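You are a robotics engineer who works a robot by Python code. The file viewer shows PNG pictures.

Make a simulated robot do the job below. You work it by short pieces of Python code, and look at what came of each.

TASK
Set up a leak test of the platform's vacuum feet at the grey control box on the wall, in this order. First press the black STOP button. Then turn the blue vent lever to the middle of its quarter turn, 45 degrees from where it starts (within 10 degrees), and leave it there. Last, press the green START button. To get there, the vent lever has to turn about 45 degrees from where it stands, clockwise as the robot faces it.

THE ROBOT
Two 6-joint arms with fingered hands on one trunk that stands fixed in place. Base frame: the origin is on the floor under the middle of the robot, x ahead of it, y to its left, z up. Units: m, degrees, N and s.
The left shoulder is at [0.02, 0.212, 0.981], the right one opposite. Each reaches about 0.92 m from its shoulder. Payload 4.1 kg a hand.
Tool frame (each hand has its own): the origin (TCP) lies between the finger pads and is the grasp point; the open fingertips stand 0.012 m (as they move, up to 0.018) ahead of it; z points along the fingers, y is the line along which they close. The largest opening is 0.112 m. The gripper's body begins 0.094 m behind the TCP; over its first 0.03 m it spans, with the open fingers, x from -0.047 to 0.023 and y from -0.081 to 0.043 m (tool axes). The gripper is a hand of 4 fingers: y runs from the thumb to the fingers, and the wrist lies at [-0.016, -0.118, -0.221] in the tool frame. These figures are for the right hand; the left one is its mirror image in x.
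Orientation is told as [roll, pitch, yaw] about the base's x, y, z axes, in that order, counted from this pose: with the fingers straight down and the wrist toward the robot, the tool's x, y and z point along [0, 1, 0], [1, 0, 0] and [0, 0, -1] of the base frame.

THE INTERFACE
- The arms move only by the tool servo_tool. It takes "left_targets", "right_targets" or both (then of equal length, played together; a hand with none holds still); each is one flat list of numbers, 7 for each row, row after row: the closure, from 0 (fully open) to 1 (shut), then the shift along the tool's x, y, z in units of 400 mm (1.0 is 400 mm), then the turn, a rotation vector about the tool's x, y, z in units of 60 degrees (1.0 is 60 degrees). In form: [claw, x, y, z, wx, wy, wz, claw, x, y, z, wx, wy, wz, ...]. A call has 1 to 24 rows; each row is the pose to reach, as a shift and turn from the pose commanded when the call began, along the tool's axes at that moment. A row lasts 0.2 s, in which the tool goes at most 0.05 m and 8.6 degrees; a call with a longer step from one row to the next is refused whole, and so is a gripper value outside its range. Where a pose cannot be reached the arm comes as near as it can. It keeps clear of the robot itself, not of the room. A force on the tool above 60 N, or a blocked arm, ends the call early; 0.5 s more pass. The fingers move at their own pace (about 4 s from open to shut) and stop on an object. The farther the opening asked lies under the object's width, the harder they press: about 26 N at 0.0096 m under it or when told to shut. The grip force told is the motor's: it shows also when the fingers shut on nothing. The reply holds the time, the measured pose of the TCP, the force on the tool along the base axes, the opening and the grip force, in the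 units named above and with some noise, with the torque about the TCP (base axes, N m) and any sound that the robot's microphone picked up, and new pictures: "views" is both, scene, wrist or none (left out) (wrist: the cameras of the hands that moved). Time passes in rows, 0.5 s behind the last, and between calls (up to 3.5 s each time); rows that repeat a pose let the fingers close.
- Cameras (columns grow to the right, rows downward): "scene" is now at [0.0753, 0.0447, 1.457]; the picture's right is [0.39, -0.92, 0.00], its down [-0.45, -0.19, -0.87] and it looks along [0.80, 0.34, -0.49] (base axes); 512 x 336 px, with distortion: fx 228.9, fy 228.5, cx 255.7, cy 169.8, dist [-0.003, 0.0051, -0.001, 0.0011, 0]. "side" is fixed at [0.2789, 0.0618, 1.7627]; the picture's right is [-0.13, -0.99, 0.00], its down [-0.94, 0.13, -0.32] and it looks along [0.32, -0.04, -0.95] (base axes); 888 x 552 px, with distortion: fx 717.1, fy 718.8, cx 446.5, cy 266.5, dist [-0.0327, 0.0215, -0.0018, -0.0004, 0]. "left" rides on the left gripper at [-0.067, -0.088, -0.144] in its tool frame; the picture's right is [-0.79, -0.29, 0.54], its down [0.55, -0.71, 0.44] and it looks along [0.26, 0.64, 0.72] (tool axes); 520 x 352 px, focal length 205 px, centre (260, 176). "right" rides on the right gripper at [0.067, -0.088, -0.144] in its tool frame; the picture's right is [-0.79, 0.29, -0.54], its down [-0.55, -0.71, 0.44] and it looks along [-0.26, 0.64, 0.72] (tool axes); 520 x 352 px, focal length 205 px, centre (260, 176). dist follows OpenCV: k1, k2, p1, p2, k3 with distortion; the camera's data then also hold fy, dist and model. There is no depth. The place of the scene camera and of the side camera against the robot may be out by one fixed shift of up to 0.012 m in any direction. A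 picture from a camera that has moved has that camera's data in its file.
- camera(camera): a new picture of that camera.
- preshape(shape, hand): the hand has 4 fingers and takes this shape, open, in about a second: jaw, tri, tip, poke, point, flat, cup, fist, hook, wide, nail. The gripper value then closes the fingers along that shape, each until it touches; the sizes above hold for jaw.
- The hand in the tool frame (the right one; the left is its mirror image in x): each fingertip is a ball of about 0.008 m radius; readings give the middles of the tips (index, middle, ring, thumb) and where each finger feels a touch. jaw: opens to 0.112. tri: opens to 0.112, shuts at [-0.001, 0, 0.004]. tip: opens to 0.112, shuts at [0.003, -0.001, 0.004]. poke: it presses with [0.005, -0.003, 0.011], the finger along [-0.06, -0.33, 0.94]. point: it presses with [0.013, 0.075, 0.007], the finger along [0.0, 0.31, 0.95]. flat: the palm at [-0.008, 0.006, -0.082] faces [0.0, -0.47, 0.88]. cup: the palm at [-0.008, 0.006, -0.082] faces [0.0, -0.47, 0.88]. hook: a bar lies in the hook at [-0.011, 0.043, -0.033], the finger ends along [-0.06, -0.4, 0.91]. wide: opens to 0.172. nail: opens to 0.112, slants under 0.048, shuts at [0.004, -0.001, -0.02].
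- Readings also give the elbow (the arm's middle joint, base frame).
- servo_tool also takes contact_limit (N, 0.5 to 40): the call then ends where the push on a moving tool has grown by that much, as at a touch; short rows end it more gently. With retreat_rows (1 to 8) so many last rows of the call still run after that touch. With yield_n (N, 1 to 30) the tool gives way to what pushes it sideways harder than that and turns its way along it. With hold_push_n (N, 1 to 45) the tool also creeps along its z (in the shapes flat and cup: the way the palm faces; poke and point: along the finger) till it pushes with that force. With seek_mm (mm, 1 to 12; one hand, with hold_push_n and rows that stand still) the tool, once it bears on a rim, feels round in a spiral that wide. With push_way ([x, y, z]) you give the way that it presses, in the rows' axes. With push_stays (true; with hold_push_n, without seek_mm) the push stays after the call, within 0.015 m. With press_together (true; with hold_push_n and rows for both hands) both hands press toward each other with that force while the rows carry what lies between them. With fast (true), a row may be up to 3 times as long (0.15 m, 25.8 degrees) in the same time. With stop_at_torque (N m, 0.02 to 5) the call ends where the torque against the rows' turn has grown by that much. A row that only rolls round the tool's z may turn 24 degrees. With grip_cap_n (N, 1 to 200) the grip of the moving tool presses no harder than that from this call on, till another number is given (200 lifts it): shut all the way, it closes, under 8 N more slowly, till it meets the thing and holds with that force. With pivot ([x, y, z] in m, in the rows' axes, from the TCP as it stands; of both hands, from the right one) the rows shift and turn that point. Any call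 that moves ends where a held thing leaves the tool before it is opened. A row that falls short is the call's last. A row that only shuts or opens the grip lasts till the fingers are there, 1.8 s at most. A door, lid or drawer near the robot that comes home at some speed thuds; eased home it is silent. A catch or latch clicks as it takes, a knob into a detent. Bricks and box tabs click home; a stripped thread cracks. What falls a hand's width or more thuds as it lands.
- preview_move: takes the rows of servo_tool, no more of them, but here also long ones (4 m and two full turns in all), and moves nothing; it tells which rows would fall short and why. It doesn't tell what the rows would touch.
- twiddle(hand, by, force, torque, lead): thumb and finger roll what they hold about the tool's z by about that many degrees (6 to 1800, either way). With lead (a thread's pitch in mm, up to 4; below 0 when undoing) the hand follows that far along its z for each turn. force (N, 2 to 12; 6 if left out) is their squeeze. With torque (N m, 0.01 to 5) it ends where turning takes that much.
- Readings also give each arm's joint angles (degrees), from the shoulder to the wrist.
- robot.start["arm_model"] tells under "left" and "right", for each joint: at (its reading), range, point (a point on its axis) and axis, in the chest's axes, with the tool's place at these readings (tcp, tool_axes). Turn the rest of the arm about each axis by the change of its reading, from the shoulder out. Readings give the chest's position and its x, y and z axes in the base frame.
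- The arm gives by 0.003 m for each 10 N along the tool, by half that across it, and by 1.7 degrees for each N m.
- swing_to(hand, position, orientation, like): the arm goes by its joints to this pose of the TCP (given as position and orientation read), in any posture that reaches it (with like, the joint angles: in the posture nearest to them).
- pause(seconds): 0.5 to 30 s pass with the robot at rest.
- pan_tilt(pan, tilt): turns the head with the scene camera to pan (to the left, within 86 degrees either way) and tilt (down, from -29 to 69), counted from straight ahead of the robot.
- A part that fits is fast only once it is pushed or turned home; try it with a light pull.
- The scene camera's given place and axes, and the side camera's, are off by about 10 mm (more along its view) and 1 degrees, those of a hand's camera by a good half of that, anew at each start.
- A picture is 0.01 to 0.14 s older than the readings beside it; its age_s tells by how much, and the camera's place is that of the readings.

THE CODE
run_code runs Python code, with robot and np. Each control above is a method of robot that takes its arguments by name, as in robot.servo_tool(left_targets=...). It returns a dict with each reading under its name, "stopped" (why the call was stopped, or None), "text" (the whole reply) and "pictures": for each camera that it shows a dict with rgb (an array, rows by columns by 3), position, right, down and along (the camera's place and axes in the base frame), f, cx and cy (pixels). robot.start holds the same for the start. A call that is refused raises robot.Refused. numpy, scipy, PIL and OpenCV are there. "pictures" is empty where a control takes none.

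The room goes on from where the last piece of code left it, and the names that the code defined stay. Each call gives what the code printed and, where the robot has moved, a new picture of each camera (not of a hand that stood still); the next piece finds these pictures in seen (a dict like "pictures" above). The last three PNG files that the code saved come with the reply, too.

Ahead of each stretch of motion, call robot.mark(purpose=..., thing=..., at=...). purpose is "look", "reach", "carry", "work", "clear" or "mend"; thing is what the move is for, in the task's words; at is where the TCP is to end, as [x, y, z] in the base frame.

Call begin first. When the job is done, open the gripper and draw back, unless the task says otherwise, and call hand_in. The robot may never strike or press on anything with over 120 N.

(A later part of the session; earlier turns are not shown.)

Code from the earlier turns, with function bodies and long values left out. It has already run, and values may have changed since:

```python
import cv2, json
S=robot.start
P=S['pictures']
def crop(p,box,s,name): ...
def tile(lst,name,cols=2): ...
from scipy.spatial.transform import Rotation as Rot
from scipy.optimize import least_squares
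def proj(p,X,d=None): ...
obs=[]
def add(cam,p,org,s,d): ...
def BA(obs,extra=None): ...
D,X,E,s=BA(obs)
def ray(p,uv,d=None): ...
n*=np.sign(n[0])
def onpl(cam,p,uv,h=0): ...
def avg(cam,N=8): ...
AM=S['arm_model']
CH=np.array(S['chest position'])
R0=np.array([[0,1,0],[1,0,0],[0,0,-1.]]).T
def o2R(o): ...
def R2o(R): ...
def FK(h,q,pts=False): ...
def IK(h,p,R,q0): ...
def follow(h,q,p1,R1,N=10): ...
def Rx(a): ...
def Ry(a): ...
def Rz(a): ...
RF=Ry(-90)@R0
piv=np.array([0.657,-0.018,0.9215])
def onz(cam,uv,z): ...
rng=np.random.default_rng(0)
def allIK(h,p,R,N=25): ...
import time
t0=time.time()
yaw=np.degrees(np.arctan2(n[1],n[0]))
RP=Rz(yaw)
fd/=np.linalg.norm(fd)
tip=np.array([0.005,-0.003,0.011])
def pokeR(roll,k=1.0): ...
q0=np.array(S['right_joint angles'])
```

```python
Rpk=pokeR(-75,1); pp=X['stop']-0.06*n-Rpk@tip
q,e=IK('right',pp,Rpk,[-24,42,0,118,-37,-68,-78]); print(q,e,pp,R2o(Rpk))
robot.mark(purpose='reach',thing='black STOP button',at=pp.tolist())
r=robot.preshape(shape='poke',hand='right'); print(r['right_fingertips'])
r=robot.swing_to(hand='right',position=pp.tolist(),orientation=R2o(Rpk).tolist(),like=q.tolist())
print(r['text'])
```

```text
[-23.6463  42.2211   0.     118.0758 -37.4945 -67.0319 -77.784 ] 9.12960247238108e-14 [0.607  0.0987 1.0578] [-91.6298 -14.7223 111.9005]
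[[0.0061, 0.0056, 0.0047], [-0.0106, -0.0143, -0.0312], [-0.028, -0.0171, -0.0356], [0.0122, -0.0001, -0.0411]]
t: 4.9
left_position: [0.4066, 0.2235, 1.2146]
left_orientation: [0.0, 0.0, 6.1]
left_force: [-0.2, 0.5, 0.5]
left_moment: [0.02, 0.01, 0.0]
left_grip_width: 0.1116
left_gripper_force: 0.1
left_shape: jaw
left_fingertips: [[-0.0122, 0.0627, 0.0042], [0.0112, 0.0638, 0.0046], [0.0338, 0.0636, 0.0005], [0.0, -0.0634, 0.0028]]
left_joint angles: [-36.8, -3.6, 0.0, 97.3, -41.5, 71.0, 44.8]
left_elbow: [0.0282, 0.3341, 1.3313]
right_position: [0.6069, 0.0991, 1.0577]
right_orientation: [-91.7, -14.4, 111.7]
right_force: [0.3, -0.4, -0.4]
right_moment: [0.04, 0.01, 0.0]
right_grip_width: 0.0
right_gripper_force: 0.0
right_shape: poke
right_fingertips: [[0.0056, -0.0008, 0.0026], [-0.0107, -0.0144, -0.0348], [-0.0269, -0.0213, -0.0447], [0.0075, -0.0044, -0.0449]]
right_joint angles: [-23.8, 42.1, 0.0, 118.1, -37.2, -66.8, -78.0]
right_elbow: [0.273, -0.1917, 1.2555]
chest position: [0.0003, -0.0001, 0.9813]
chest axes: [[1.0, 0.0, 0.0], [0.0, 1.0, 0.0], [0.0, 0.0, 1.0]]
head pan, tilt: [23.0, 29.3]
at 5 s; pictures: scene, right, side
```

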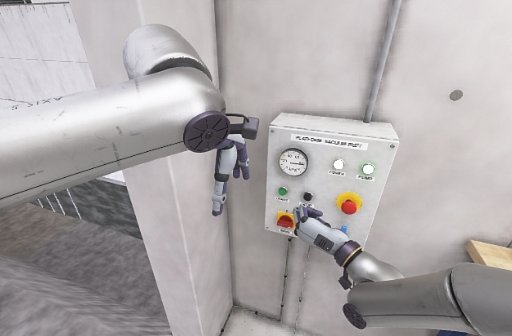

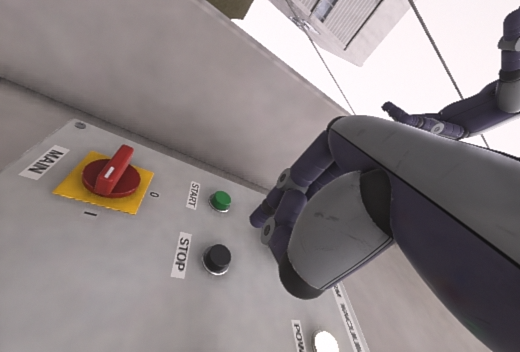

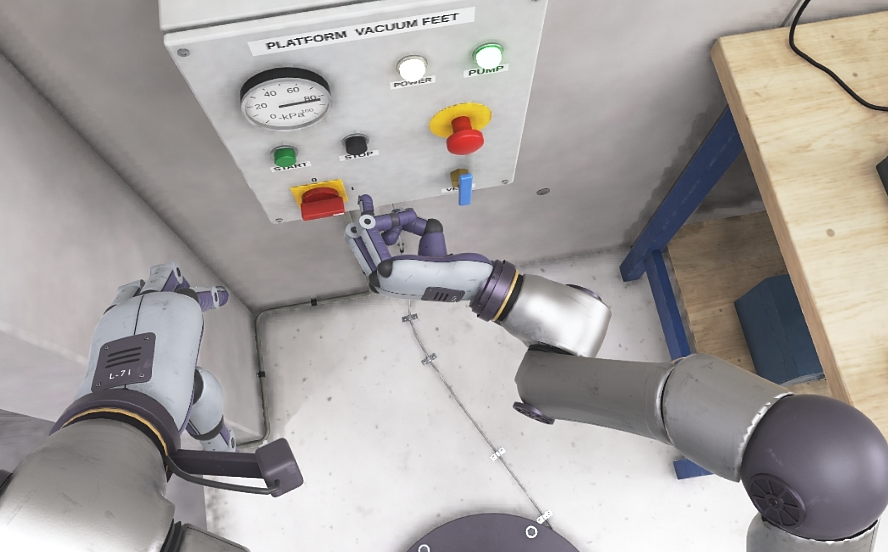

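```python
P1=dict(seen); r1=r
def pose(r,h='right'): return np.array(r[h+'_position']),o2R(r[h+'_orientation'])
p,R=pose(r); ft1=p+R@np.array(r['right_fingertips'][0])
for c in ['right','side','scene']:
    print(c,'tip',proj(P1[c],ft1,D[c]),'stop',proj(P1[c],X['stop'],D[c]),'start',proj(P1[c],X['start'],D[c]))
crop(P1['right'],(40,110,290,290),5,'a.png')
tile([(P1['side'],(335,175,395,235),9),(P1['scene'],(275,180,335,240),9),(P1['side'],(330,120,390,180),9),(P1['side'],(255,130,315,190),9)],'b.png')
```

```text
right tip [256.1074 219.5859] stop [219.5302 258.4614] start [222.8928 200.8885]
side tip [365.9285 204.9598] stop [356.7967 149.0738] start [285.639 161.328]
scene tip [303.8612 210.0921] stop [307.4547 196.8214] start [282.1964 191.6207]
at 5 s; pictures: a.png, b.png
```

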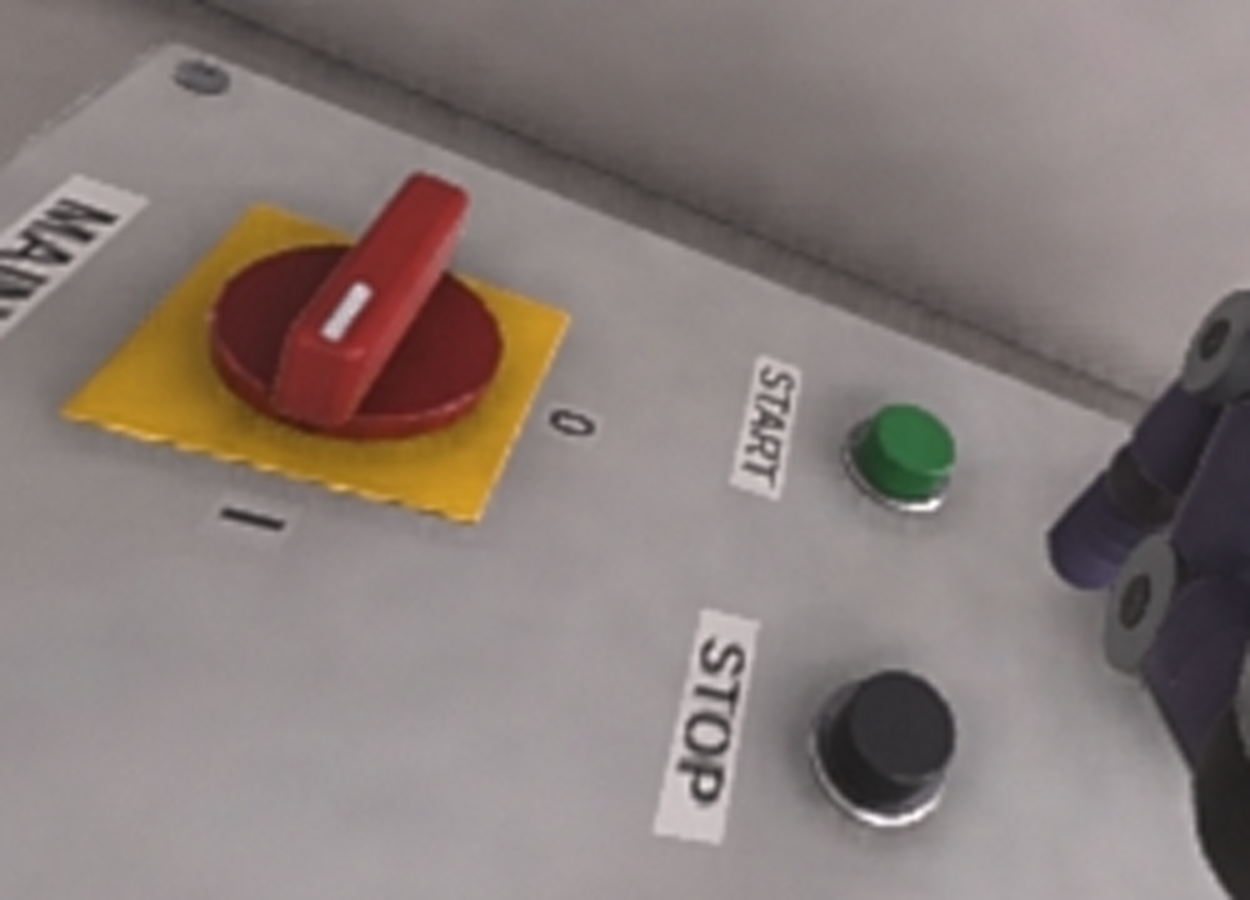

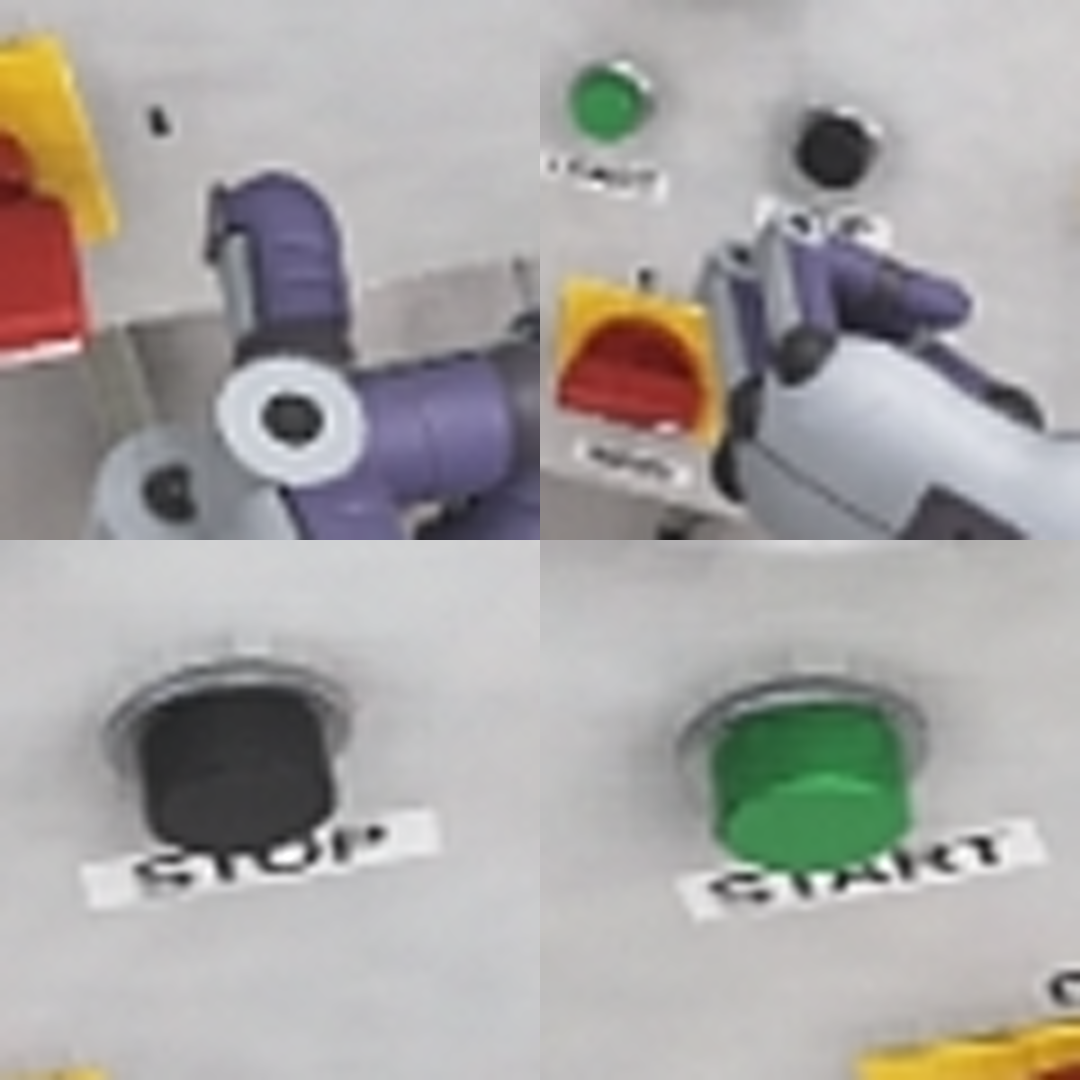

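```python
add('right',P1['right'],(40,110),5,dict(sBL=(202,75),mTL=(572,313),mTR=(479,521),mBR=(61,411),start=(915,440),stop=(901,724),ft1=(1087,553)))
add('side',P1['side'],(335,175),9,dict(ft1=(277,236)))
known={'ft1':ft1}
planar=['sTL','sTR','sBL','sBR','lTL','lTR','lBL','lBR','ring','mTL','mTR','mBR']
def extra(D,X):
    r=[]
    for k,v in known.items(): r+=list((X[k]-v)/0.001)
    r+=[(X['sTL'][2]-X['sTR'][2])/.001,(X['sBL'][2]-X['sBR'][2])/.001,(X['start'][2]-X['stop'][2])/.0005]
    r+=list((X['sTL']-X['sBL'])[:2]/.001)+list((X['sTR']-X['sBR'])[:2]/.001)
    return r
D,X,E,s=BA(obs,extra)
print('rms',np.sqrt(np.mean(s.fun**2)))
for c in D: print(c,D[c][:3],np.degrees(D[c][3:]))
pl=np.array([X[k] for k in planar]); p0=pl.mean(0)
u,sv,vt=np.linalg.svd(pl-p0); print(vt[2],sv,p0)
n=np.array([vt[2][0],vt[2][1],0]); n/=np.linalg.norm(n); n*=np.sign(n[0])
for k in X: print(k,X[k],E[k],round(-(X[k]-p0)@n,4))
```

```text
rms 0.5105224370171083
side [ 0.003  -0.0031 -0.0004] [-0.1982 -0.0413 -0.4983]
scene [ 0.0048 -0.004  -0.0034] [-0.6875 -1.1791  0.1099]
right [-0.003  -0.0016  0.0016] [-0.1871  0.2852  0.2023]
left [ 0.0018  0.0044 -0.0048] [ 0.319  -0.1138  0.3908]
[ 0.9992  0.04   -0.0048] [0.5475 0.3968 0.0029] [0.688  0.0881 1.0882]
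estop [ 0.6622 -0.0154  1.0558] [0.0019 0.0011 0.0019] 0.0299
ft1 [0.6102 0.1009 1.0529] [0.0009 0.001  0.0011] 0.0772
hole [ 0.8594 -0.2172  0.451 ] [0.0066 0.0036 0.0119] -0.1591
hole2 [ 0.8434 -0.2131  1.3513] [0.0128 0.0043 0.0019] -0.1433
lBL [0.6857 0.1762 1.2238] [0.0017 0.0014 0.0017] -0.0012
lBR [ 0.6924 -0.0242  1.2253] [0.002  0.0012 0.0015] 0.0001
lTL [0.687  0.176  1.2421] [0.0017 0.0014 0.0016] -0.0025
lTR [ 0.6931 -0.0242  1.2447] [0.0019 0.0012 0.0015] -0.0006
levB [ 0.65   -0.0162  0.9164] [0.0022 0.0012 0.003 ] 0.0421
levT [ 0.6523 -0.0164  0.9906] [0.002  0.0012 0.0024] 0.0399
mBR [0.6849 0.1336 0.9003] [0.0014 0.0014 0.0014] 0.0012
mTL [0.682  0.1969 0.9643] [0.0011 0.0015 0.001 ] 0.0016
mTR [0.6845 0.1333 0.9647] [0.0012 0.0013 0.0011] 0.0016
ring [ 0.6919 -0.0144  1.057 ] [0.002  0.0012 0.0019] 0.0002
sBL [0.6819 0.2311 0.874 ] [0.0011 0.0016 0.0013] 0.0004
sBR [ 0.6949 -0.0795  0.8738] [0.0019 0.0012 0.0016] -0.0002
sTL [0.6825 0.231  1.2443] [0.0014 0.0016 0.0014] -0.0003
sTR [ 0.6951 -0.079   1.2447] [0.0021 0.0012 0.0013] -0.0004
start [0.672  0.185  1.0512] [0.001  0.0013 0.001 ] 0.0121
stop [0.6758 0.1052 1.0512] [0.0011 0.0012 0.001 ] 0.0115
at 5 s; pictures: none, as the robot has not moved
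```

```python
yaw=np.degrees(np.arctan2(n[1],n[0])); RP=Rz(yaw)
def rows(p,R,lst):
    out=[]
    for g,pi,Ri in lst:
        out+=[float(g)]+list(R.T@(pi-p)/0.4)+list(np.degrees(Rot.from_matrix(R.T@Ri).as_rotvec())/60)
    return [float(a) for a in out]
def show(r):
    print('\n'.join(l for l in r['text'].split('\n') if not l.startswith(('left','chest','head'))))
ftl=np.array(r['right_fingertips'][0])
def pk(btn,d,R): return btn+(d-0.008)*n-R@ftl   # TCP for the tip d past the button's face
ds=[-0.048,-0.038,-0.028,-0.018,-0.010,-0.006,-0.003,-0.001,0.001,0.003,0.005,0.007,0.009,0.011]
back=[0.0,-0.025,-0.05,-0.06]
T=rows(pp,Rpk,[(0,pk(X['stop'],d,Rpk),Rpk) for d in ds+back])
print(robot.preview_move(right_targets=T)['text'])
robot.mark(purpose='work',thing='black STOP button',at=pk(X['stop'],0.004,Rpk).tolist())
r=robot.servo_tool(right_targets=T,contact_limit=12,retreat_rows=len(back))
show(r)
```

```text
every row is in reach
right fingertips at the last pose, as now bent (base frame): [[0.608, 0.103, 1.051], [0.579, 0.072, 1.063], [0.573, 0.058, 1.076], [0.565, 0.082, 1.048]]
t: 10.4
right_position: [0.5971, 0.1016, 1.0566]
right_orientation: [-91.4, -14.5, 112.0]
right_force: [-1.3, -0.7, 0.0]
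right_moment: [0.03, -0.04, 0.01]
right_grip_width: 0.0
right_gripper_force: 0.1
right_shape: poke
right_fingertips: [[0.0061, -0.0002, 0.0048], [-0.0107, -0.0144, -0.0348], [-0.0269, -0.0213, -0.0447], [0.0075, -0.0044, -0.0449]]
right_joint angles: [-24.5, 41.5, 0.0, 119.9, -36.5, -67.6, -78.8]
right_elbow: [0.2704, -0.1891, 1.259]
right joints allow a turn about the tool's z of: [270.0, -60.0]
a touch in row 14; it went on from row 15
heard: click
at 10 s; pictures: scene, right, side
```

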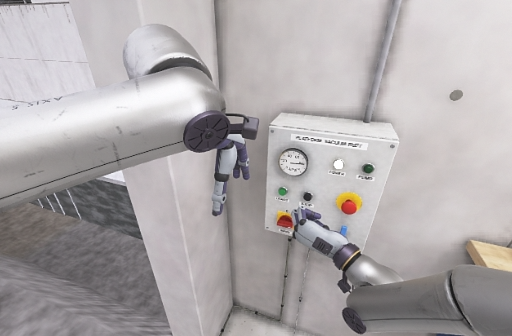

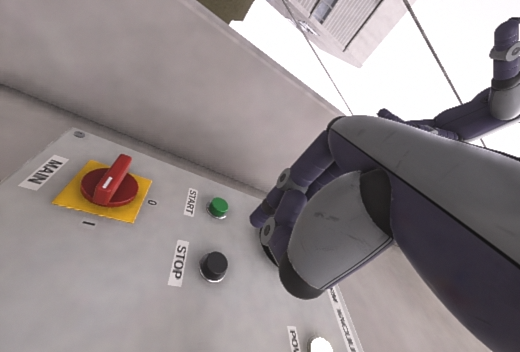

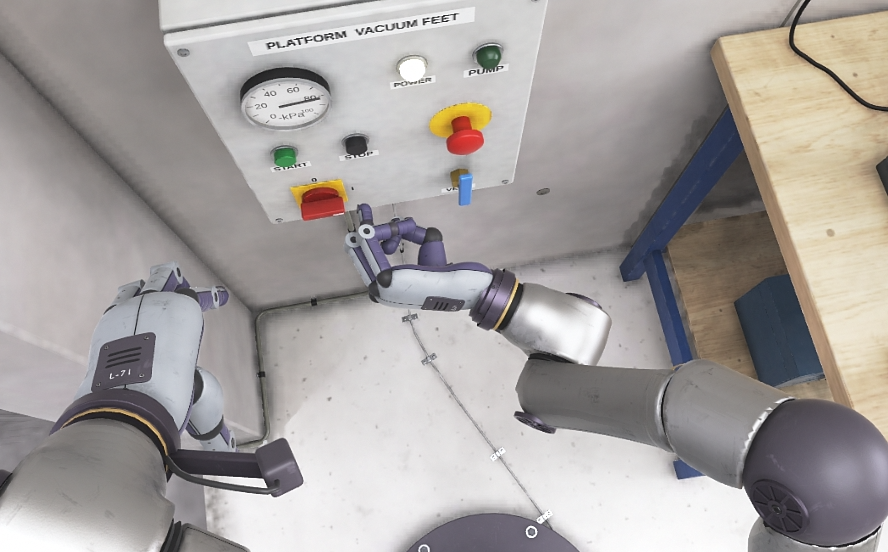

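```python
hx=[onpl('side',P['side'],(435+uv[0]/10,160+uv[1]/10)) for uv in [(243,88),(155,125),(327,92)]]; print(hx)
print([onpl('left',P['left'],(363+uv[0]/10,78+uv[1]/10)) for uv in [(142,265),(185,222),(150,300)]])
print([onpl('side',P['side'],(435+uv[0]/10,160+uv[1]/10),0.0405) for uv in [(252,190),(378,168),(240,458),(355,443)]])
piv=np.array([0.6515,-0.0163,0.9215])+0.004*n
RL=RP@Rx(-90)@RF
pg=piv+[0,0,0.048]
ppre=pg-0.04*n
def interp(pa,Ra,ga,pb,Rb,gb,N,bulge=None):
    rv=Rot.from_matrix(Rb@Ra.T).as_rotvec(); out=[]
    for t in np.linspace(0,1,N+1)[1:]:
        u=0.5*t+0.5*(3*t*t-2*t**3)
        pi=pa+(pb-pa)*u+(0 if bulge is None else 4*u*(1-u)*np.array(bulge))
        out.append((ga+(gb-ga)*t,pi,Rot.from_rotvec(rv*u).as_matrix()@Ra))
    return out
p,R=pose(r)
T=rows(p,R,interp(p,R,0.6,ppre,RL,0.6,9,bulge=[-0.008,0,0]))
pv=robot.preview_move(right_targets=T)['text']; print(pv)
if pv.startswith('every row'):
    robot.mark(purpose='reach',thing='blue vent lever',at=ppre.tolist())
    r=robot.preshape(shape='tri',hand='right')
    r=robot.servo_tool(right_targets=T); show(r)
```

```text
[array([ 0.6921, -0.0148,  0.9366]), array([ 0.6917, -0.0033,  0.9303]), array([ 0.6926, -0.0258,  0.9315])]
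[array([ 0.6917, -0.0034,  0.9305]), array([ 0.6921, -0.0142,  0.9357]), array([ 0.6917, -0.0038,  0.9178])]
[array([ 0.6513, -0.009 ,  0.9917]), array([ 0.652 , -0.0242,  0.9919]), array([ 0.6513, -0.0087,  0.9134]), array([ 0.6519, -0.0238,  0.9119])]
every row is in reach
right fingertips at the last pose, as now bent (base frame): [[0.62, -0.018, 0.963], [0.582, -0.035, 0.98], [0.572, -0.042, 0.996], [0.572, -0.024, 0.962]]
t: 13.5
right_position: [0.6175, -0.0197, 0.9697]
right_orientation: [-90.3, -0.3, 92.2]
right_force: [-0.3, 0.2, 0.2]
right_moment: [-0.01, 0.02, -0.01]
right_grip_width: 0.0445
right_gripper_force: 0.1
right_shape: tri
right_fingertips: [[0.0092, 0.0302, 0.0044], [-0.0109, 0.0293, 0.0036], [-0.0265, -0.0211, -0.0455], [-0.0005, -0.03, 0.0035]]
right_joint angles: [-18.2, 42.7, 0.0, 128.2, -20.3, -69.2, -102.3]
right_elbow: [0.2843, -0.2144, 1.2449]
right joints allow a turn about the tool's z of: [60.0, -50.0]
at 14 s; pictures: scene, right, side
```

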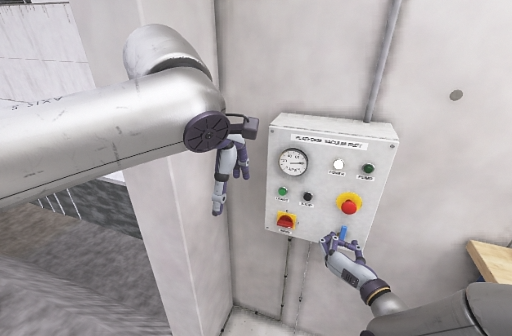

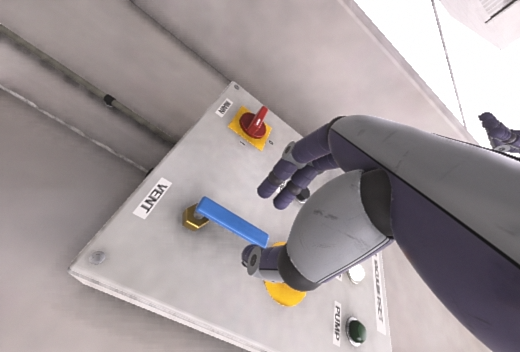

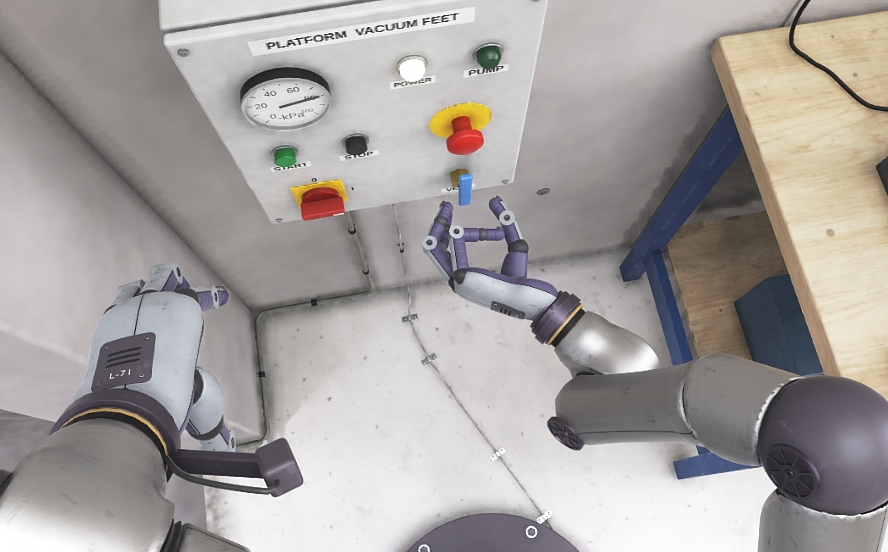

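```python
P2=dict(seen); r2=r
crop(P2['right'],(170,170,310,290),8,'a.png')
crop(P2['right'],(60,70,300,290),5,'b.png')
crop(P2['side'],(425,160,525,240),10,'c.png')
for k in ['levT','levB','sBR','sBL','mTL','mTR','mBR']: print(k,proj(P2['right'],X[k],D['right']))
p,R=pose(r)
for f in r['right_fingertips']: print((proj(P2['side'],p+R@np.array(f),D['side'])-[425,160])*10,(proj(P2['right'],p+R@np.array(f),D['right'])-[170,170])*8)
```

```text
levT [263.0049 240.6018]
levB [200.3292 201.3092]
sBR [ 98.5768 255.8318]
sBL [237.7275  87.3433]
mTL [272.8521 129.0225]
mTR [263.001  151.9579]
mBR [229.021  126.8559]
[224.8072 549.2591] [752.5937 177.4685]
[234.3496 488.0791] [884.2919 268.9629]
[742.8038 750.3852] [1250.9627  649.5697]
[717.1694 442.9708] [663.1957 699.0083]
at 14 s; pictures: a.png, b.png, c.png
```

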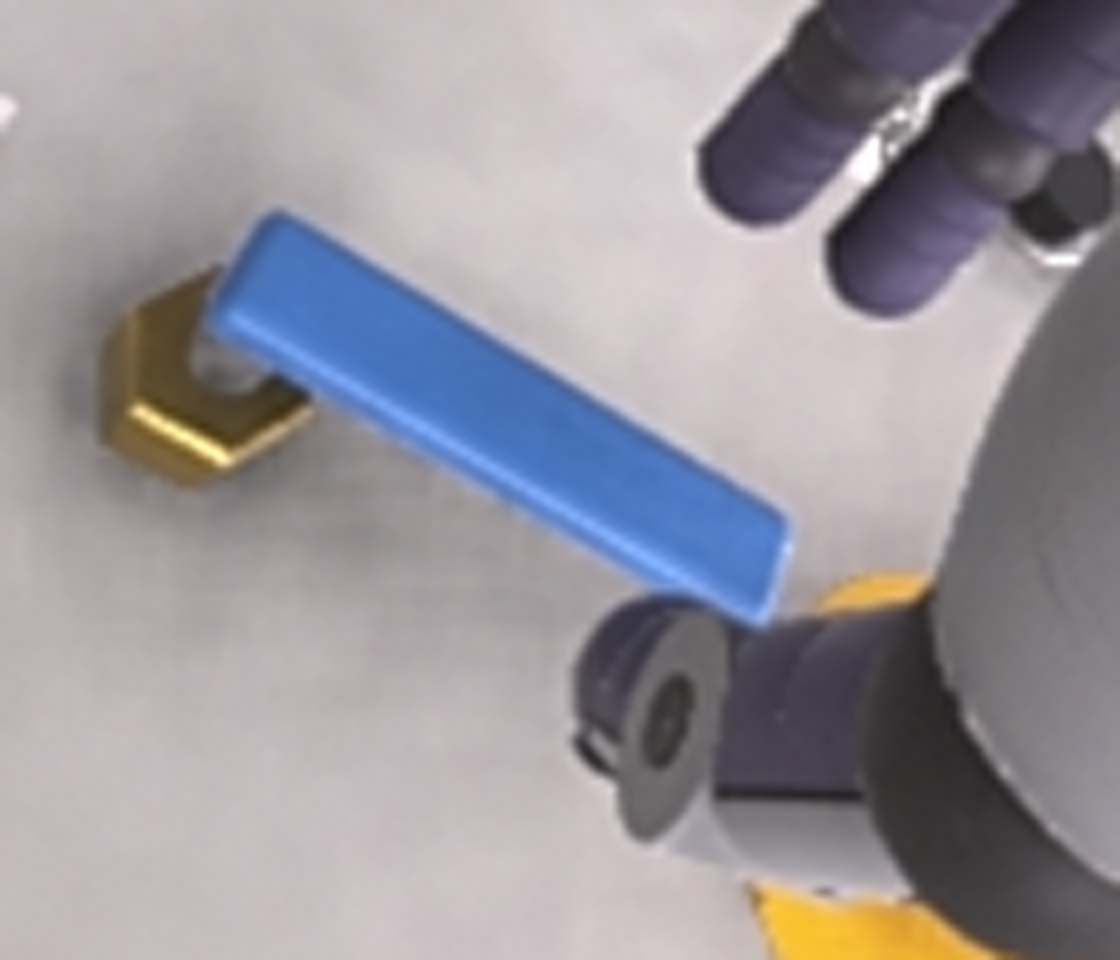

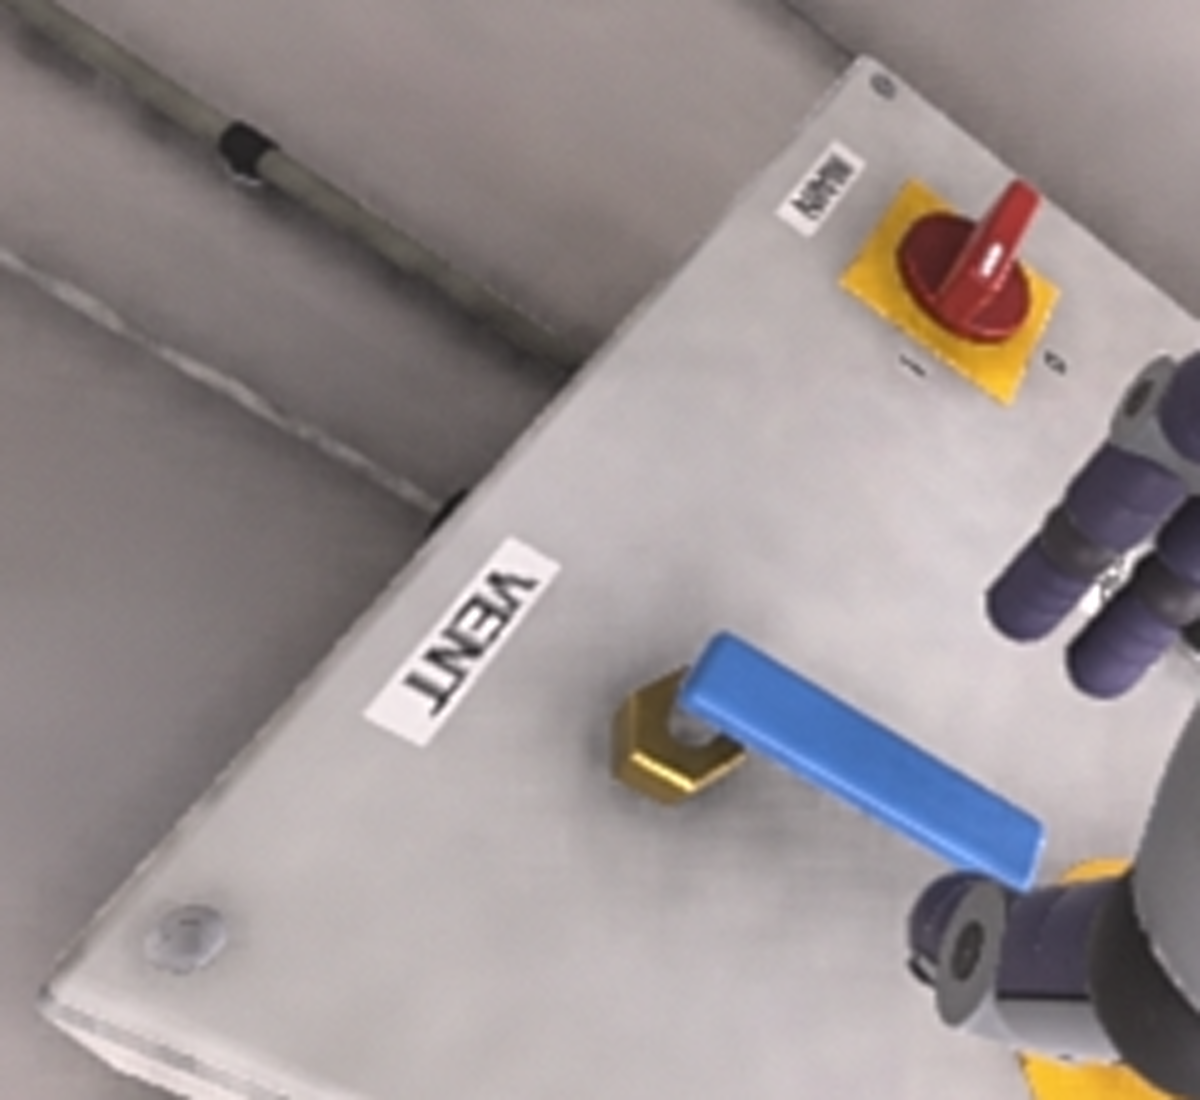

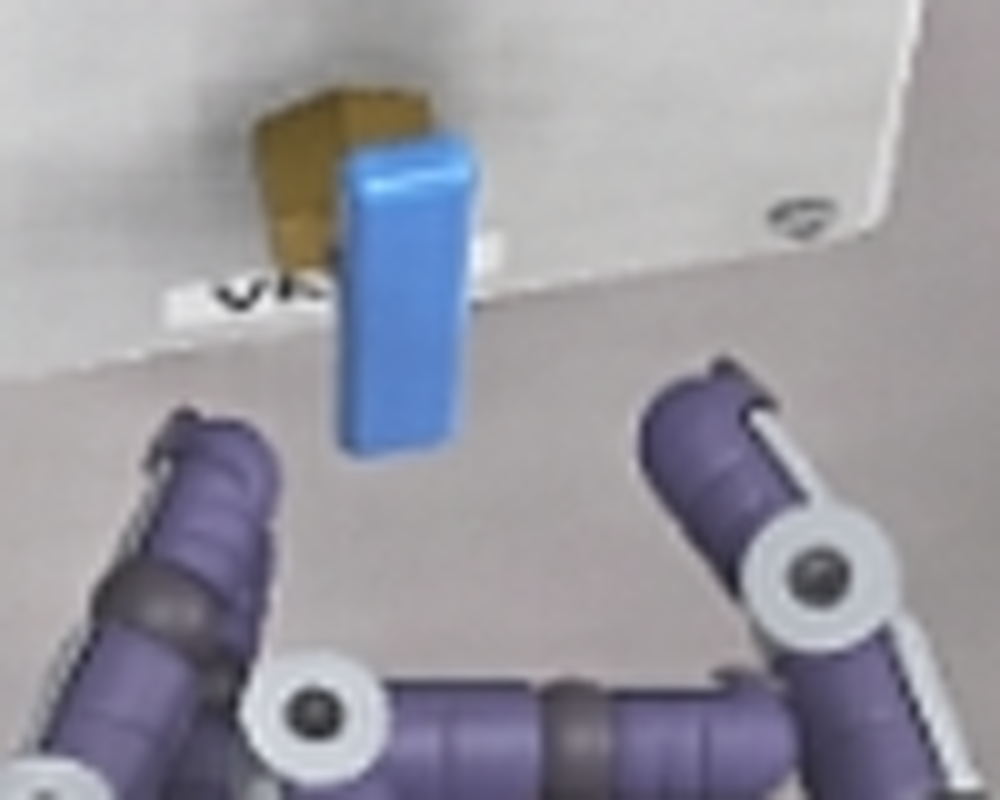

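```python
add('right',P2['right'],(170,170),8,dict(levB=(247,260),levT=(780,568),f2i=(755,170),f2m=(886,260)))
add('right',P2['right'],(60,70),5,dict(sBR=(187,936),sBL=(883,85),mTL=(1061,291),mTR=(1010,406),mBR=(840,282),vTL=(561,567),vBL=(512,536),vTR=(423,746),vBR=(362,714)))
add('side',P2['side'],(425,160),10,dict(f2m=(215,482),f2t=(706,440),vTL=(162,292),vBL=(168,330),vTR=(503,230)))
for k,i in [('f2i',0),('f2m',1),('f2t',3)]: known[k]=p+R@np.array(r['right_fingertips'][i])
D,X,E,s=BA(obs,extra)
print('rms',np.sqrt(np.mean(s.fun**2)))
for c in D: print(c,D[c][:3],np.degrees(D[c][3:]))
pl=np.array([X[k] for k in planar]); p0=pl.mean(0)
u,sv,vt=np.linalg.svd(pl-p0); print(vt[2],sv,p0)
n=np.array([vt[2][0],vt[2][1],0]); n/=np.linalg.norm(n); n*=np.sign(n[0])
for k in X: print(k,X[k],E[k],round(-(X[k]-p0)@n,4))
hl=-((X['levT']+X['levB'])/2-p0)@n
f=lambda uv,h: onpl('right',P2['right'],(170+uv[0]/8,170+uv[1]/8),h)
print('lever corners',[f(uv,hl) for uv in [(278,205),(210,312),(797,518),(762,618)]])
print('hex base',[f(uv,0) for uv in [(103,350),(100,437),(190,490)]])
for h in [.016,.02,.024]: print('hex top',h,[f(uv,h) for uv in [(133,315),(133,408),(225,465),(315,405),(232,355)]])
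for t in [.004,.006,.008]: print('back edge',t,f((500,505),hl-t))
```

```text
rms 0.5347356537698467
side [ 0.0022 -0.0022 -0.0032] [-0.2056 -0.1716 -0.6504]
scene [ 0.0035 -0.0055 -0.0052] [-0.5777 -1.322   0.0705]
right [-0.0032 -0.0021 -0.0003] [0.0814 0.1719 0.0654]
left [ 0.0014  0.0045 -0.007 ] [ 0.3318 -0.2118  0.3743]
[ 0.9993  0.038  -0.0044] [0.5498 0.3981 0.0029] [0.6876 0.087  1.0885]
estop [ 0.661  -0.0168  1.0568] [0.0015 0.0007 0.0016] 0.0305
f2i [0.6204 0.011  0.9609] [0.0009 0.0008 0.0007] 0.07
f2m [0.6199 0.0104 0.9812] [0.0006 0.0007 0.0006] 0.0705
f2t [ 0.6219 -0.0497  0.97  ] [0.0008 0.0007 0.001 ] 0.0709
ft1 [0.61   0.1002 1.0527] [0.0007 0.0008 0.0007] 0.077
hole [ 0.8593 -0.2209  0.4479] [0.0059 0.0032 0.0113] -0.1598
hole2 [ 0.8455 -0.2159  1.3521] [0.0127 0.0042 0.001 ] -0.1463
lBL [0.6853 0.1754 1.2247] [0.0016 0.0011 0.0014] -0.0011
lBR [ 0.6917 -0.0254  1.2261] [0.0017 0.0008 0.0011] 0.0002
lTL [0.6866 0.1753 1.243 ] [0.0016 0.001  0.0013] -0.0024
lTR [ 0.6924 -0.0254  1.2455] [0.0016 0.0008 0.001 ] -0.0005
levB [ 0.649  -0.0179  0.9171] [0.0009 0.0007 0.0007] 0.0426
levT [ 0.6491 -0.0172  0.9943] [0.0008 0.0007 0.0007] 0.0424
mBR [0.6847 0.1327 0.8995] [0.0008 0.0009 0.0008] 0.0011
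mTL [0.6818 0.196  0.9639] [0.0008 0.001  0.0007] 0.0016
mTR [0.6845 0.1323 0.964 ] [0.0008 0.0009 0.0006] 0.0014
ring [ 0.6909 -0.0158  1.0577] [0.0016 0.0008 0.0017] 0.0006
sBL [0.6818 0.2303 0.8735] [0.0008 0.0011 0.0008] 0.0003
sBR [ 0.6944 -0.0817  0.8732] [0.0011 0.0006 0.0008] -0.0004
sTL [0.6824 0.2304 1.2451] [0.0012 0.0011 0.001 ] -0.0003
sTR [ 0.6946 -0.0804  1.2454] [0.0015 0.0009 0.0009] -0.0006
start [0.6722 0.1841 1.0512] [0.0008 0.0009 0.0006] 0.0117
stop [0.676  0.1041 1.051 ] [0.0009 0.0008 0.0006] 0.0109
vBL [0.6902 0.0069 0.8729] [0.001  0.0008 0.0008] 0.0004
vBR [ 0.7488 -0.0206  0.8657] [72103.7637 24253.8932  8509.4969] -0.0571
vTL [0.6908 0.0072 0.8846] [0.0011 0.0009 0.0008] -0.0002
vTR [ 0.693  -0.0393  0.8844] [0.0011 0.0007 0.0008] -0.0006
lever corners [array([ 0.6488, -0.0101,  0.9171]), array([ 0.6494, -0.0257,  0.9166]), array([ 0.6488, -0.0098,  0.9948]), array([ 0.6493, -0.0241,  0.9939])]
hex base [array([ 0.6915, -0.0168,  0.9117]), array([ 0.6919, -0.0269,  0.9172]), array([ 0.6919, -0.0274,  0.9307])]
hex top 0.016 [array([ 0.6756, -0.0181,  0.9115]), array([ 0.676 , -0.0282,  0.9174]), array([ 0.676 , -0.0289,  0.9305]), array([ 0.6755, -0.0165,  0.937 ]), array([ 0.6755, -0.0162,  0.9246])]
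hex top 0.02 [array([ 0.6716, -0.02  ,  0.9112]), array([ 0.672 , -0.0299,  0.917 ]), array([ 0.672 , -0.0305,  0.9299]), array([ 0.6716, -0.0184,  0.9362]), array([ 0.6716, -0.0181,  0.9241])]
hex top 0.024 [array([ 0.6677, -0.0218,  0.9109]), array([ 0.6681, -0.0316,  0.9166]), array([ 0.6681, -0.0322,  0.9292]), array([ 0.6676, -0.0202,  0.9355]), array([ 0.6676, -0.02  ,  0.9235])]
back edge 0.004 [ 0.6534 -0.0264  0.9579]
back edge 0.006 [ 0.6554 -0.0255  0.9586]
back edge 0.008 [ 0.6573 -0.0245  0.9593]
at 14 s; pictures: none, as the robot has not moved
```

```python
yaw=np.degrees(np.arctan2(n[1],n[0])); RP=Rz(yaw); RL=RP@Rx(-90)@RF
piv=np.array([0.6492,-0.0176,0.924]); pg=piv+[0,0,0.048]
def Rn(a): return Rot.from_rotvec(n*np.radians(a)).as_matrix()
q=np.array(r['right_joint angles']); worst=0
for a,b in [(0,0),(25,0),(45,0),(50,0),(45,0.03),(45,0.05)]:
    q,e=follow('right',q,piv+Rn(a)@(pg-piv)-b*n,Rn(a)@RL,3); print(a,b,q.round(0),round(e,4)); worst=max(worst,e)
p,R=pose(r)
L=interp(p,R,0.6,pg,RL,0.68,5)+[(1.0,pg,RL)]*2
if worst<1e-3:
    robot.mark(purpose='reach',thing='blue vent lever',at=pg.tolist())
    r=robot.servo_tool(right_targets=rows(p,R,L),grip_cap_n=16); show(r)
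```

```text
0 0 [ -17.   44.    0.  121.  -22.  -64. -100.] 0.0
25 0 [-12.  51.   0. 122. -27. -86. -82.] 0.0
45 0 [ -11.   58.    0.  120.  -25. -102.  -68.] 0.0
50 0 [ -11.   59.    0.  119.  -24. -105.  -64.] 0.0
45 0.03 [ -11.   57.    0.  126.  -25. -107.  -70.] 0.0
45 0.05 [ -12.   56.    0.  131.  -25. -110.  -72.] 0.0
t: 17.0
right_position: [0.6473, -0.016, 0.9719]
right_orientation: [-89.7, -0.1, 92.3]
right_force: [0.5, 1.7, 0.0]
right_mean force: [0.58, 1.69, 0.22]
right_moment: [-0.05, -0.02, 0.06]
right_grip_width: 0.0123
right_gripper_force: 16.2
right_shape: tri
right_fingertips: [[0.0079, 0.0112, 0.0034], [-0.0109, 0.0122, 0.0041], [-0.0268, -0.024, -0.057], [-0.0002, -0.0153, 0.0026]]
right_touch: [[0.0071, 0.0066, 0.0046], [-0.0109, 0.0073, 0.0044], -, [0.0002, -0.0086, 0.0028]]
right_joint angles: [-17.4, 44.2, 0.0, 121.4, -22.0, -63.9, -100.1]
right_elbow: [0.2922, -0.2176, 1.2376]
right joints allow a turn about the tool's z of: [70.0, -40.0]
at 17 s; pictures: scene, right, side
```

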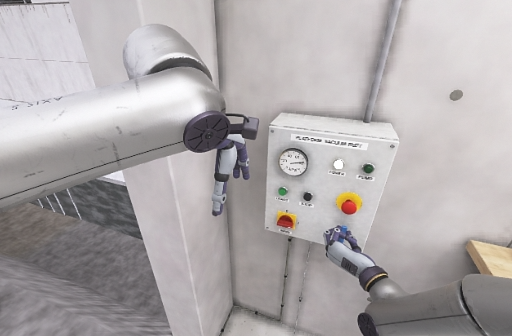

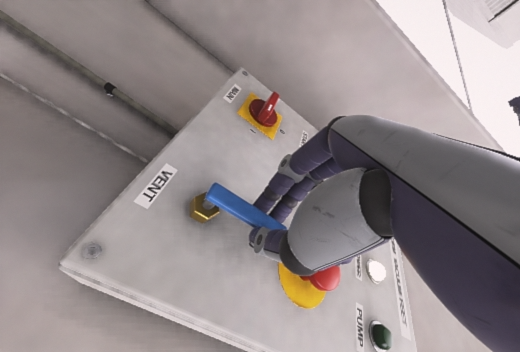

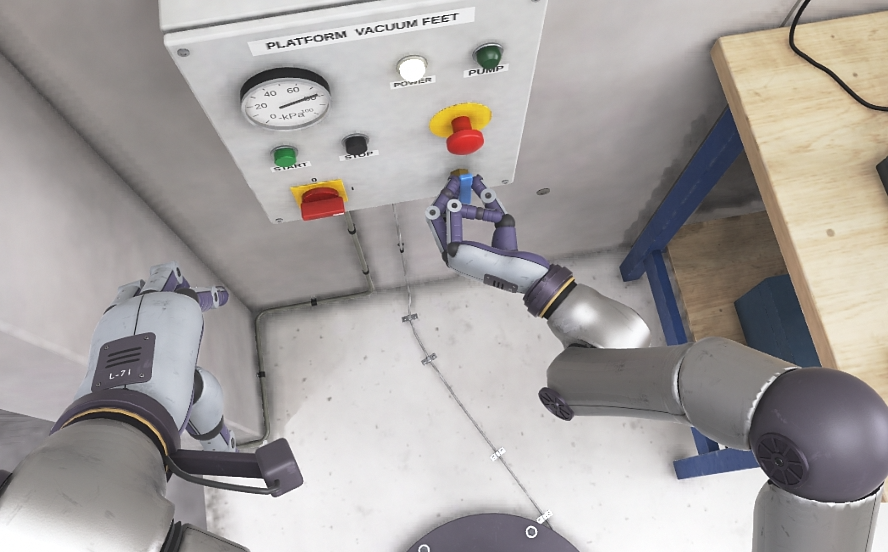

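```python
P3=dict(seen); r3=r
p,R=pose(r); pvt=R.T@(piv-p); print(pvt)
angs=[2,5,9,13.5,18,22.5,27,31.5,36,40,43.5,45.5]
T=[]
for a in angs: T+=[1.0,0,0,0,0,0,a/60]
robot.mark(purpose='work',thing='blue vent lever',at=(piv+Rn(45.5)@(p-piv)).tolist())
r=robot.servo_tool(right_targets=T,pivot=[0.048,-0.001,0.0],contact_limit=30); show(r)
```

```text
[ 0.0479 -0.0018  0.0021]
t: 19.7
right_position: [0.6487, -0.0496, 0.9577]
right_orientation: [-89.8, -45.2, 92.5]
right_force: [0.4, 3.6, 1.9]
right_moment: [-0.02, 0.01, 0.02]
right_grip_width: 0.0121
right_gripper_force: 16.0
right_shape: tri
right_fingertips: [[0.0074, 0.0135, 0.0055], [-0.0115, 0.0139, 0.0044], [-0.027, -0.0254, -0.0618], [-0.0007, -0.014, 0.0022]]
right_touch: [[0.0069, 0.0066, 0.005], [-0.0105, 0.0075, 0.0039], -, [-0.0002, -0.0089, 0.0018]]
right_joint angles: [-10.9, 57.4, 0.0, 120.0, -25.3, -101.7, -67.7]
right_elbow: [0.348, -0.2113, 1.161]
right joints allow a turn about the tool's z of: [20.0, -90.0]
at 20 s; pictures: scene, right, side
```

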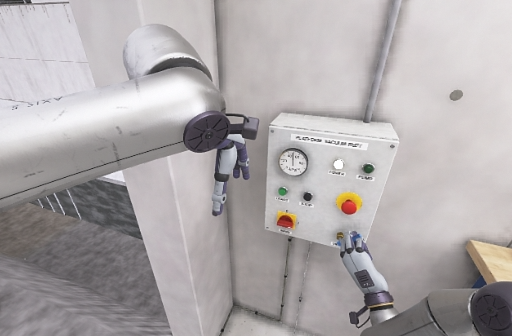

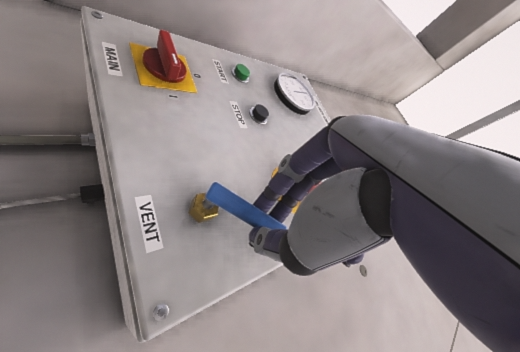

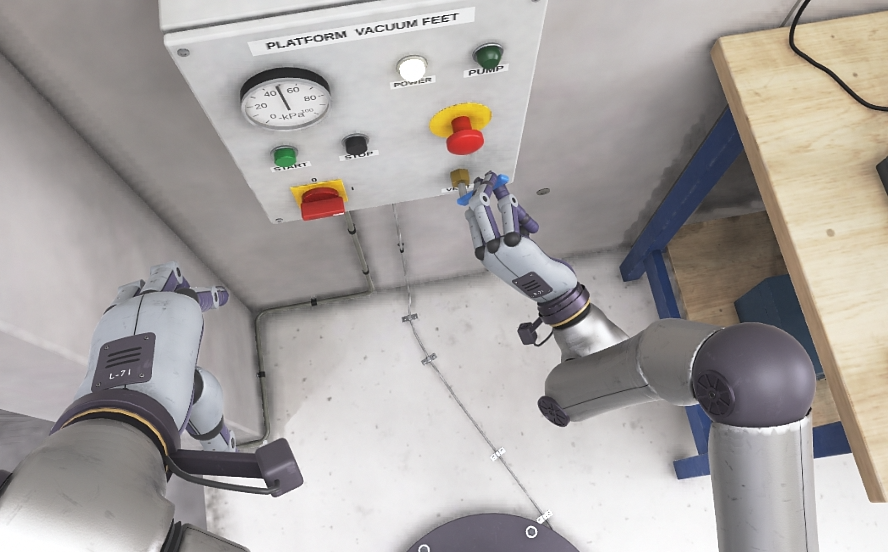

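```python
p,R=pose(r); pb=p-0.05*n
L=[(0.68,p,R)]+interp(p,R,0.68,pb,R,0.68,4)
robot.mark(purpose='clear',thing='blue vent lever',at=pb.tolist())
r=robot.servo_tool(right_targets=rows(p,R,L)); show(r)
```

```text
t: 23.0
right_position: [0.5982, -0.0527, 0.9589]
right_orientation: [-89.6, -45.3, 92.0]
right_force: [0.2, -0.6, 0.1]
right_moment: [-0.02, -0.04, 0.01]
right_grip_width: 0.0356
right_gripper_force: 0.1
right_shape: tri
right_fingertips: [[0.0084, 0.0255, 0.0044], [-0.0111, 0.0253, 0.0046], [-0.0265, -0.0218, -0.0464], [-0.0001, -0.0268, 0.0042]]
right_joint angles: [-12.3, 55.7, 0.0, 131.1, -24.7, -110.2, -71.7]
right_elbow: [0.3388, -0.2088, 1.1742]
right joints allow a turn about the tool's z of: [0.0, -100.0]
at 23 s; pictures: scene, right, side
```

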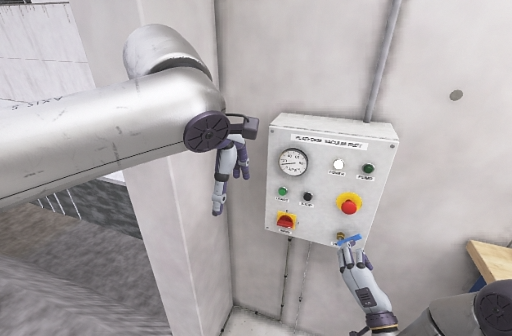

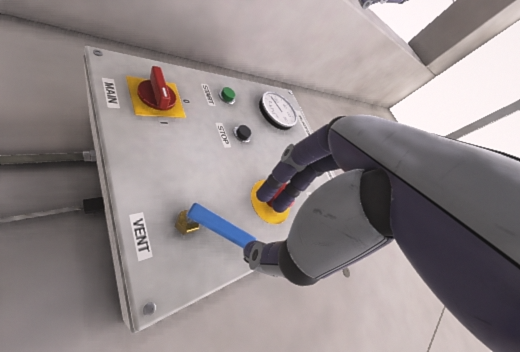

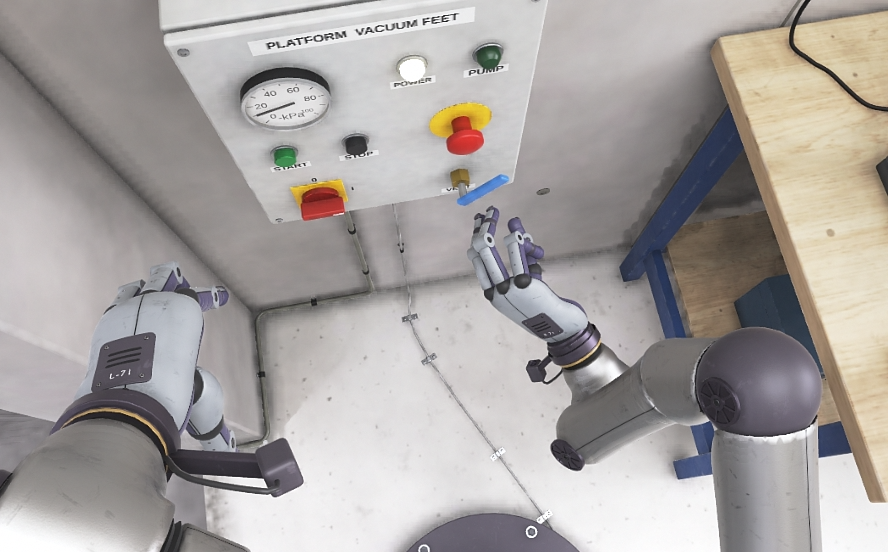

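```python
def lever_angle(cam,p):
    hsv=cv2.cvtColor(p['rgb'],cv2.COLOR_RGB2HSV)
    m=((hsv[...,0]>98)&(hsv[...,0]<115)&(hsv[...,1]>90)&(hsv[...,2]>110)).astype(np.uint8)
    ys,xs=np.nonzero(m); c=proj(p,piv,D[cam]); k=np.hypot(xs-c[0],ys-c[1])<100
    Q=np.array([onpl(cam,p,(x+.5,y+.5),0.040) for x,y in zip(xs[k],ys[k])])
    Q=Q[np.linalg.norm(Q-piv,axis=1)<0.085]
    W=np.c_[-(Q-piv)@np.cross([0,0,1],n),Q[:,2]-piv[2]]
    v=np.linalg.svd(W-W.mean(0),full_matrices=False)[2][0]; v*=np.sign(v@W.mean(0))
    return round(np.degrees(np.arctan2(*v)),1),round(np.degrees(np.arctan2(*W.mean(0))),1),len(W)
for c in ['side','scene','right']: print(c,'before',lever_angle(c,P[c]),'now',lever_angle(c,seen[c]))
p,R=pose(r)
Rs=pokeR(-55,0.6); ftl=np.array([0.0058,-0.0005,0.0035]); ps=pk(X['start'],-0.035,Rs)
L=interp(p,R,0,ps,Rs,0,11,bulge=[-0.012,0,0]); T=rows(p,R,L)
print(robot.preview_move(right_targets=T)['text'])
q=np.array(r['right_joint angles'])
for g,a,b in L:
    q,e=IK('right',a,b,q); pts=FK('right',q,True)[2]; print(a,q.round(0),round(e,4),pts[3].round(2),pts[5].round(2))
```

```text
side before (np.float64(-0.4), np.float64(0.2), 361) now (np.float64(43.7), np.float64(44.1), 512)
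scene before (np.float64(-0.3), np.float64(0.6), 107) now (np.float64(46.6), np.float64(42.6), 96)
right before (np.float64(-0.1), np.float64(-0.0), 141) now (np.float64(44.0), np.float64(41.2), 1042)
every row is in reach
right fingertips at the last pose, as now bent (base frame): [[0.625, 0.205, 1.064], [0.626, 0.194, 1.08], [0.59, 0.136, 1.061], [0.638, 0.158, 1.04]]
[ 0.5972 -0.0395  0.9644] [ -14.   56.    0.  131.  -24. -110.  -72.] 0.0 [ 0.34 -0.2   1.18] [ 0.38 -0.15  0.89]
[ 0.5964 -0.0216  0.9719] [ -17.   55.    0.  130.  -22. -108.  -72.] 0.0 [ 0.33 -0.19  1.18] [ 0.38 -0.13  0.9 ]
[0.5961 0.     0.981 ] [ -19.   55.    0.  129.  -20. -107.  -72.] 0.0 [ 0.33 -0.17  1.19] [ 0.38 -0.12  0.91]
[0.5968 0.0242 0.9911] [ -22.   55.    0.  127.  -19. -104.  -73.] 0.0 [ 0.32 -0.16  1.2 ] [ 0.39 -0.1   0.92]
[0.5987 0.0499 1.0019] [ -25.   55.    0.  124.  -17. -101.  -73.] 0.0 [ 0.31 -0.14  1.2 ] [ 0.39 -0.08  0.93]
[0.6019 0.0762 1.0129] [-28.  55.   0. 121. -16. -98. -73.] 0.0 [ 0.31 -0.13  1.21] [ 0.4  -0.06  0.94]
[0.6062 0.1019 1.0237] [-30.  55.   0. 118. -15. -94. -73.] 0.0 [ 0.3  -0.12  1.21] [ 0.41 -0.03  0.95]
[0.6113 0.1261 1.0338] [-32.  56.   0. 114. -14. -90. -73.] 0.0 [ 0.3  -0.11  1.21] [ 0.42 -0.02  0.96]
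[0.6167 0.1477 1.0429] [-34.  56.   0. 110. -14. -87. -73.] 0.0 [ 0.29 -0.1   1.21] [0.43 0.   0.97]
[0.6219 0.1656 1.0504] [-35.  57.   0. 107. -14. -83. -73.] 0.0 [ 0.29 -0.09  1.21] [0.43 0.02 0.98]
[0.6261 0.1788 1.0559] [-36.  57.   0. 104. -14. -81. -73.] 0.0 [ 0.29 -0.09  1.21] [0.44 0.03 0.98]
at 25 s; pictures: scene, side
```

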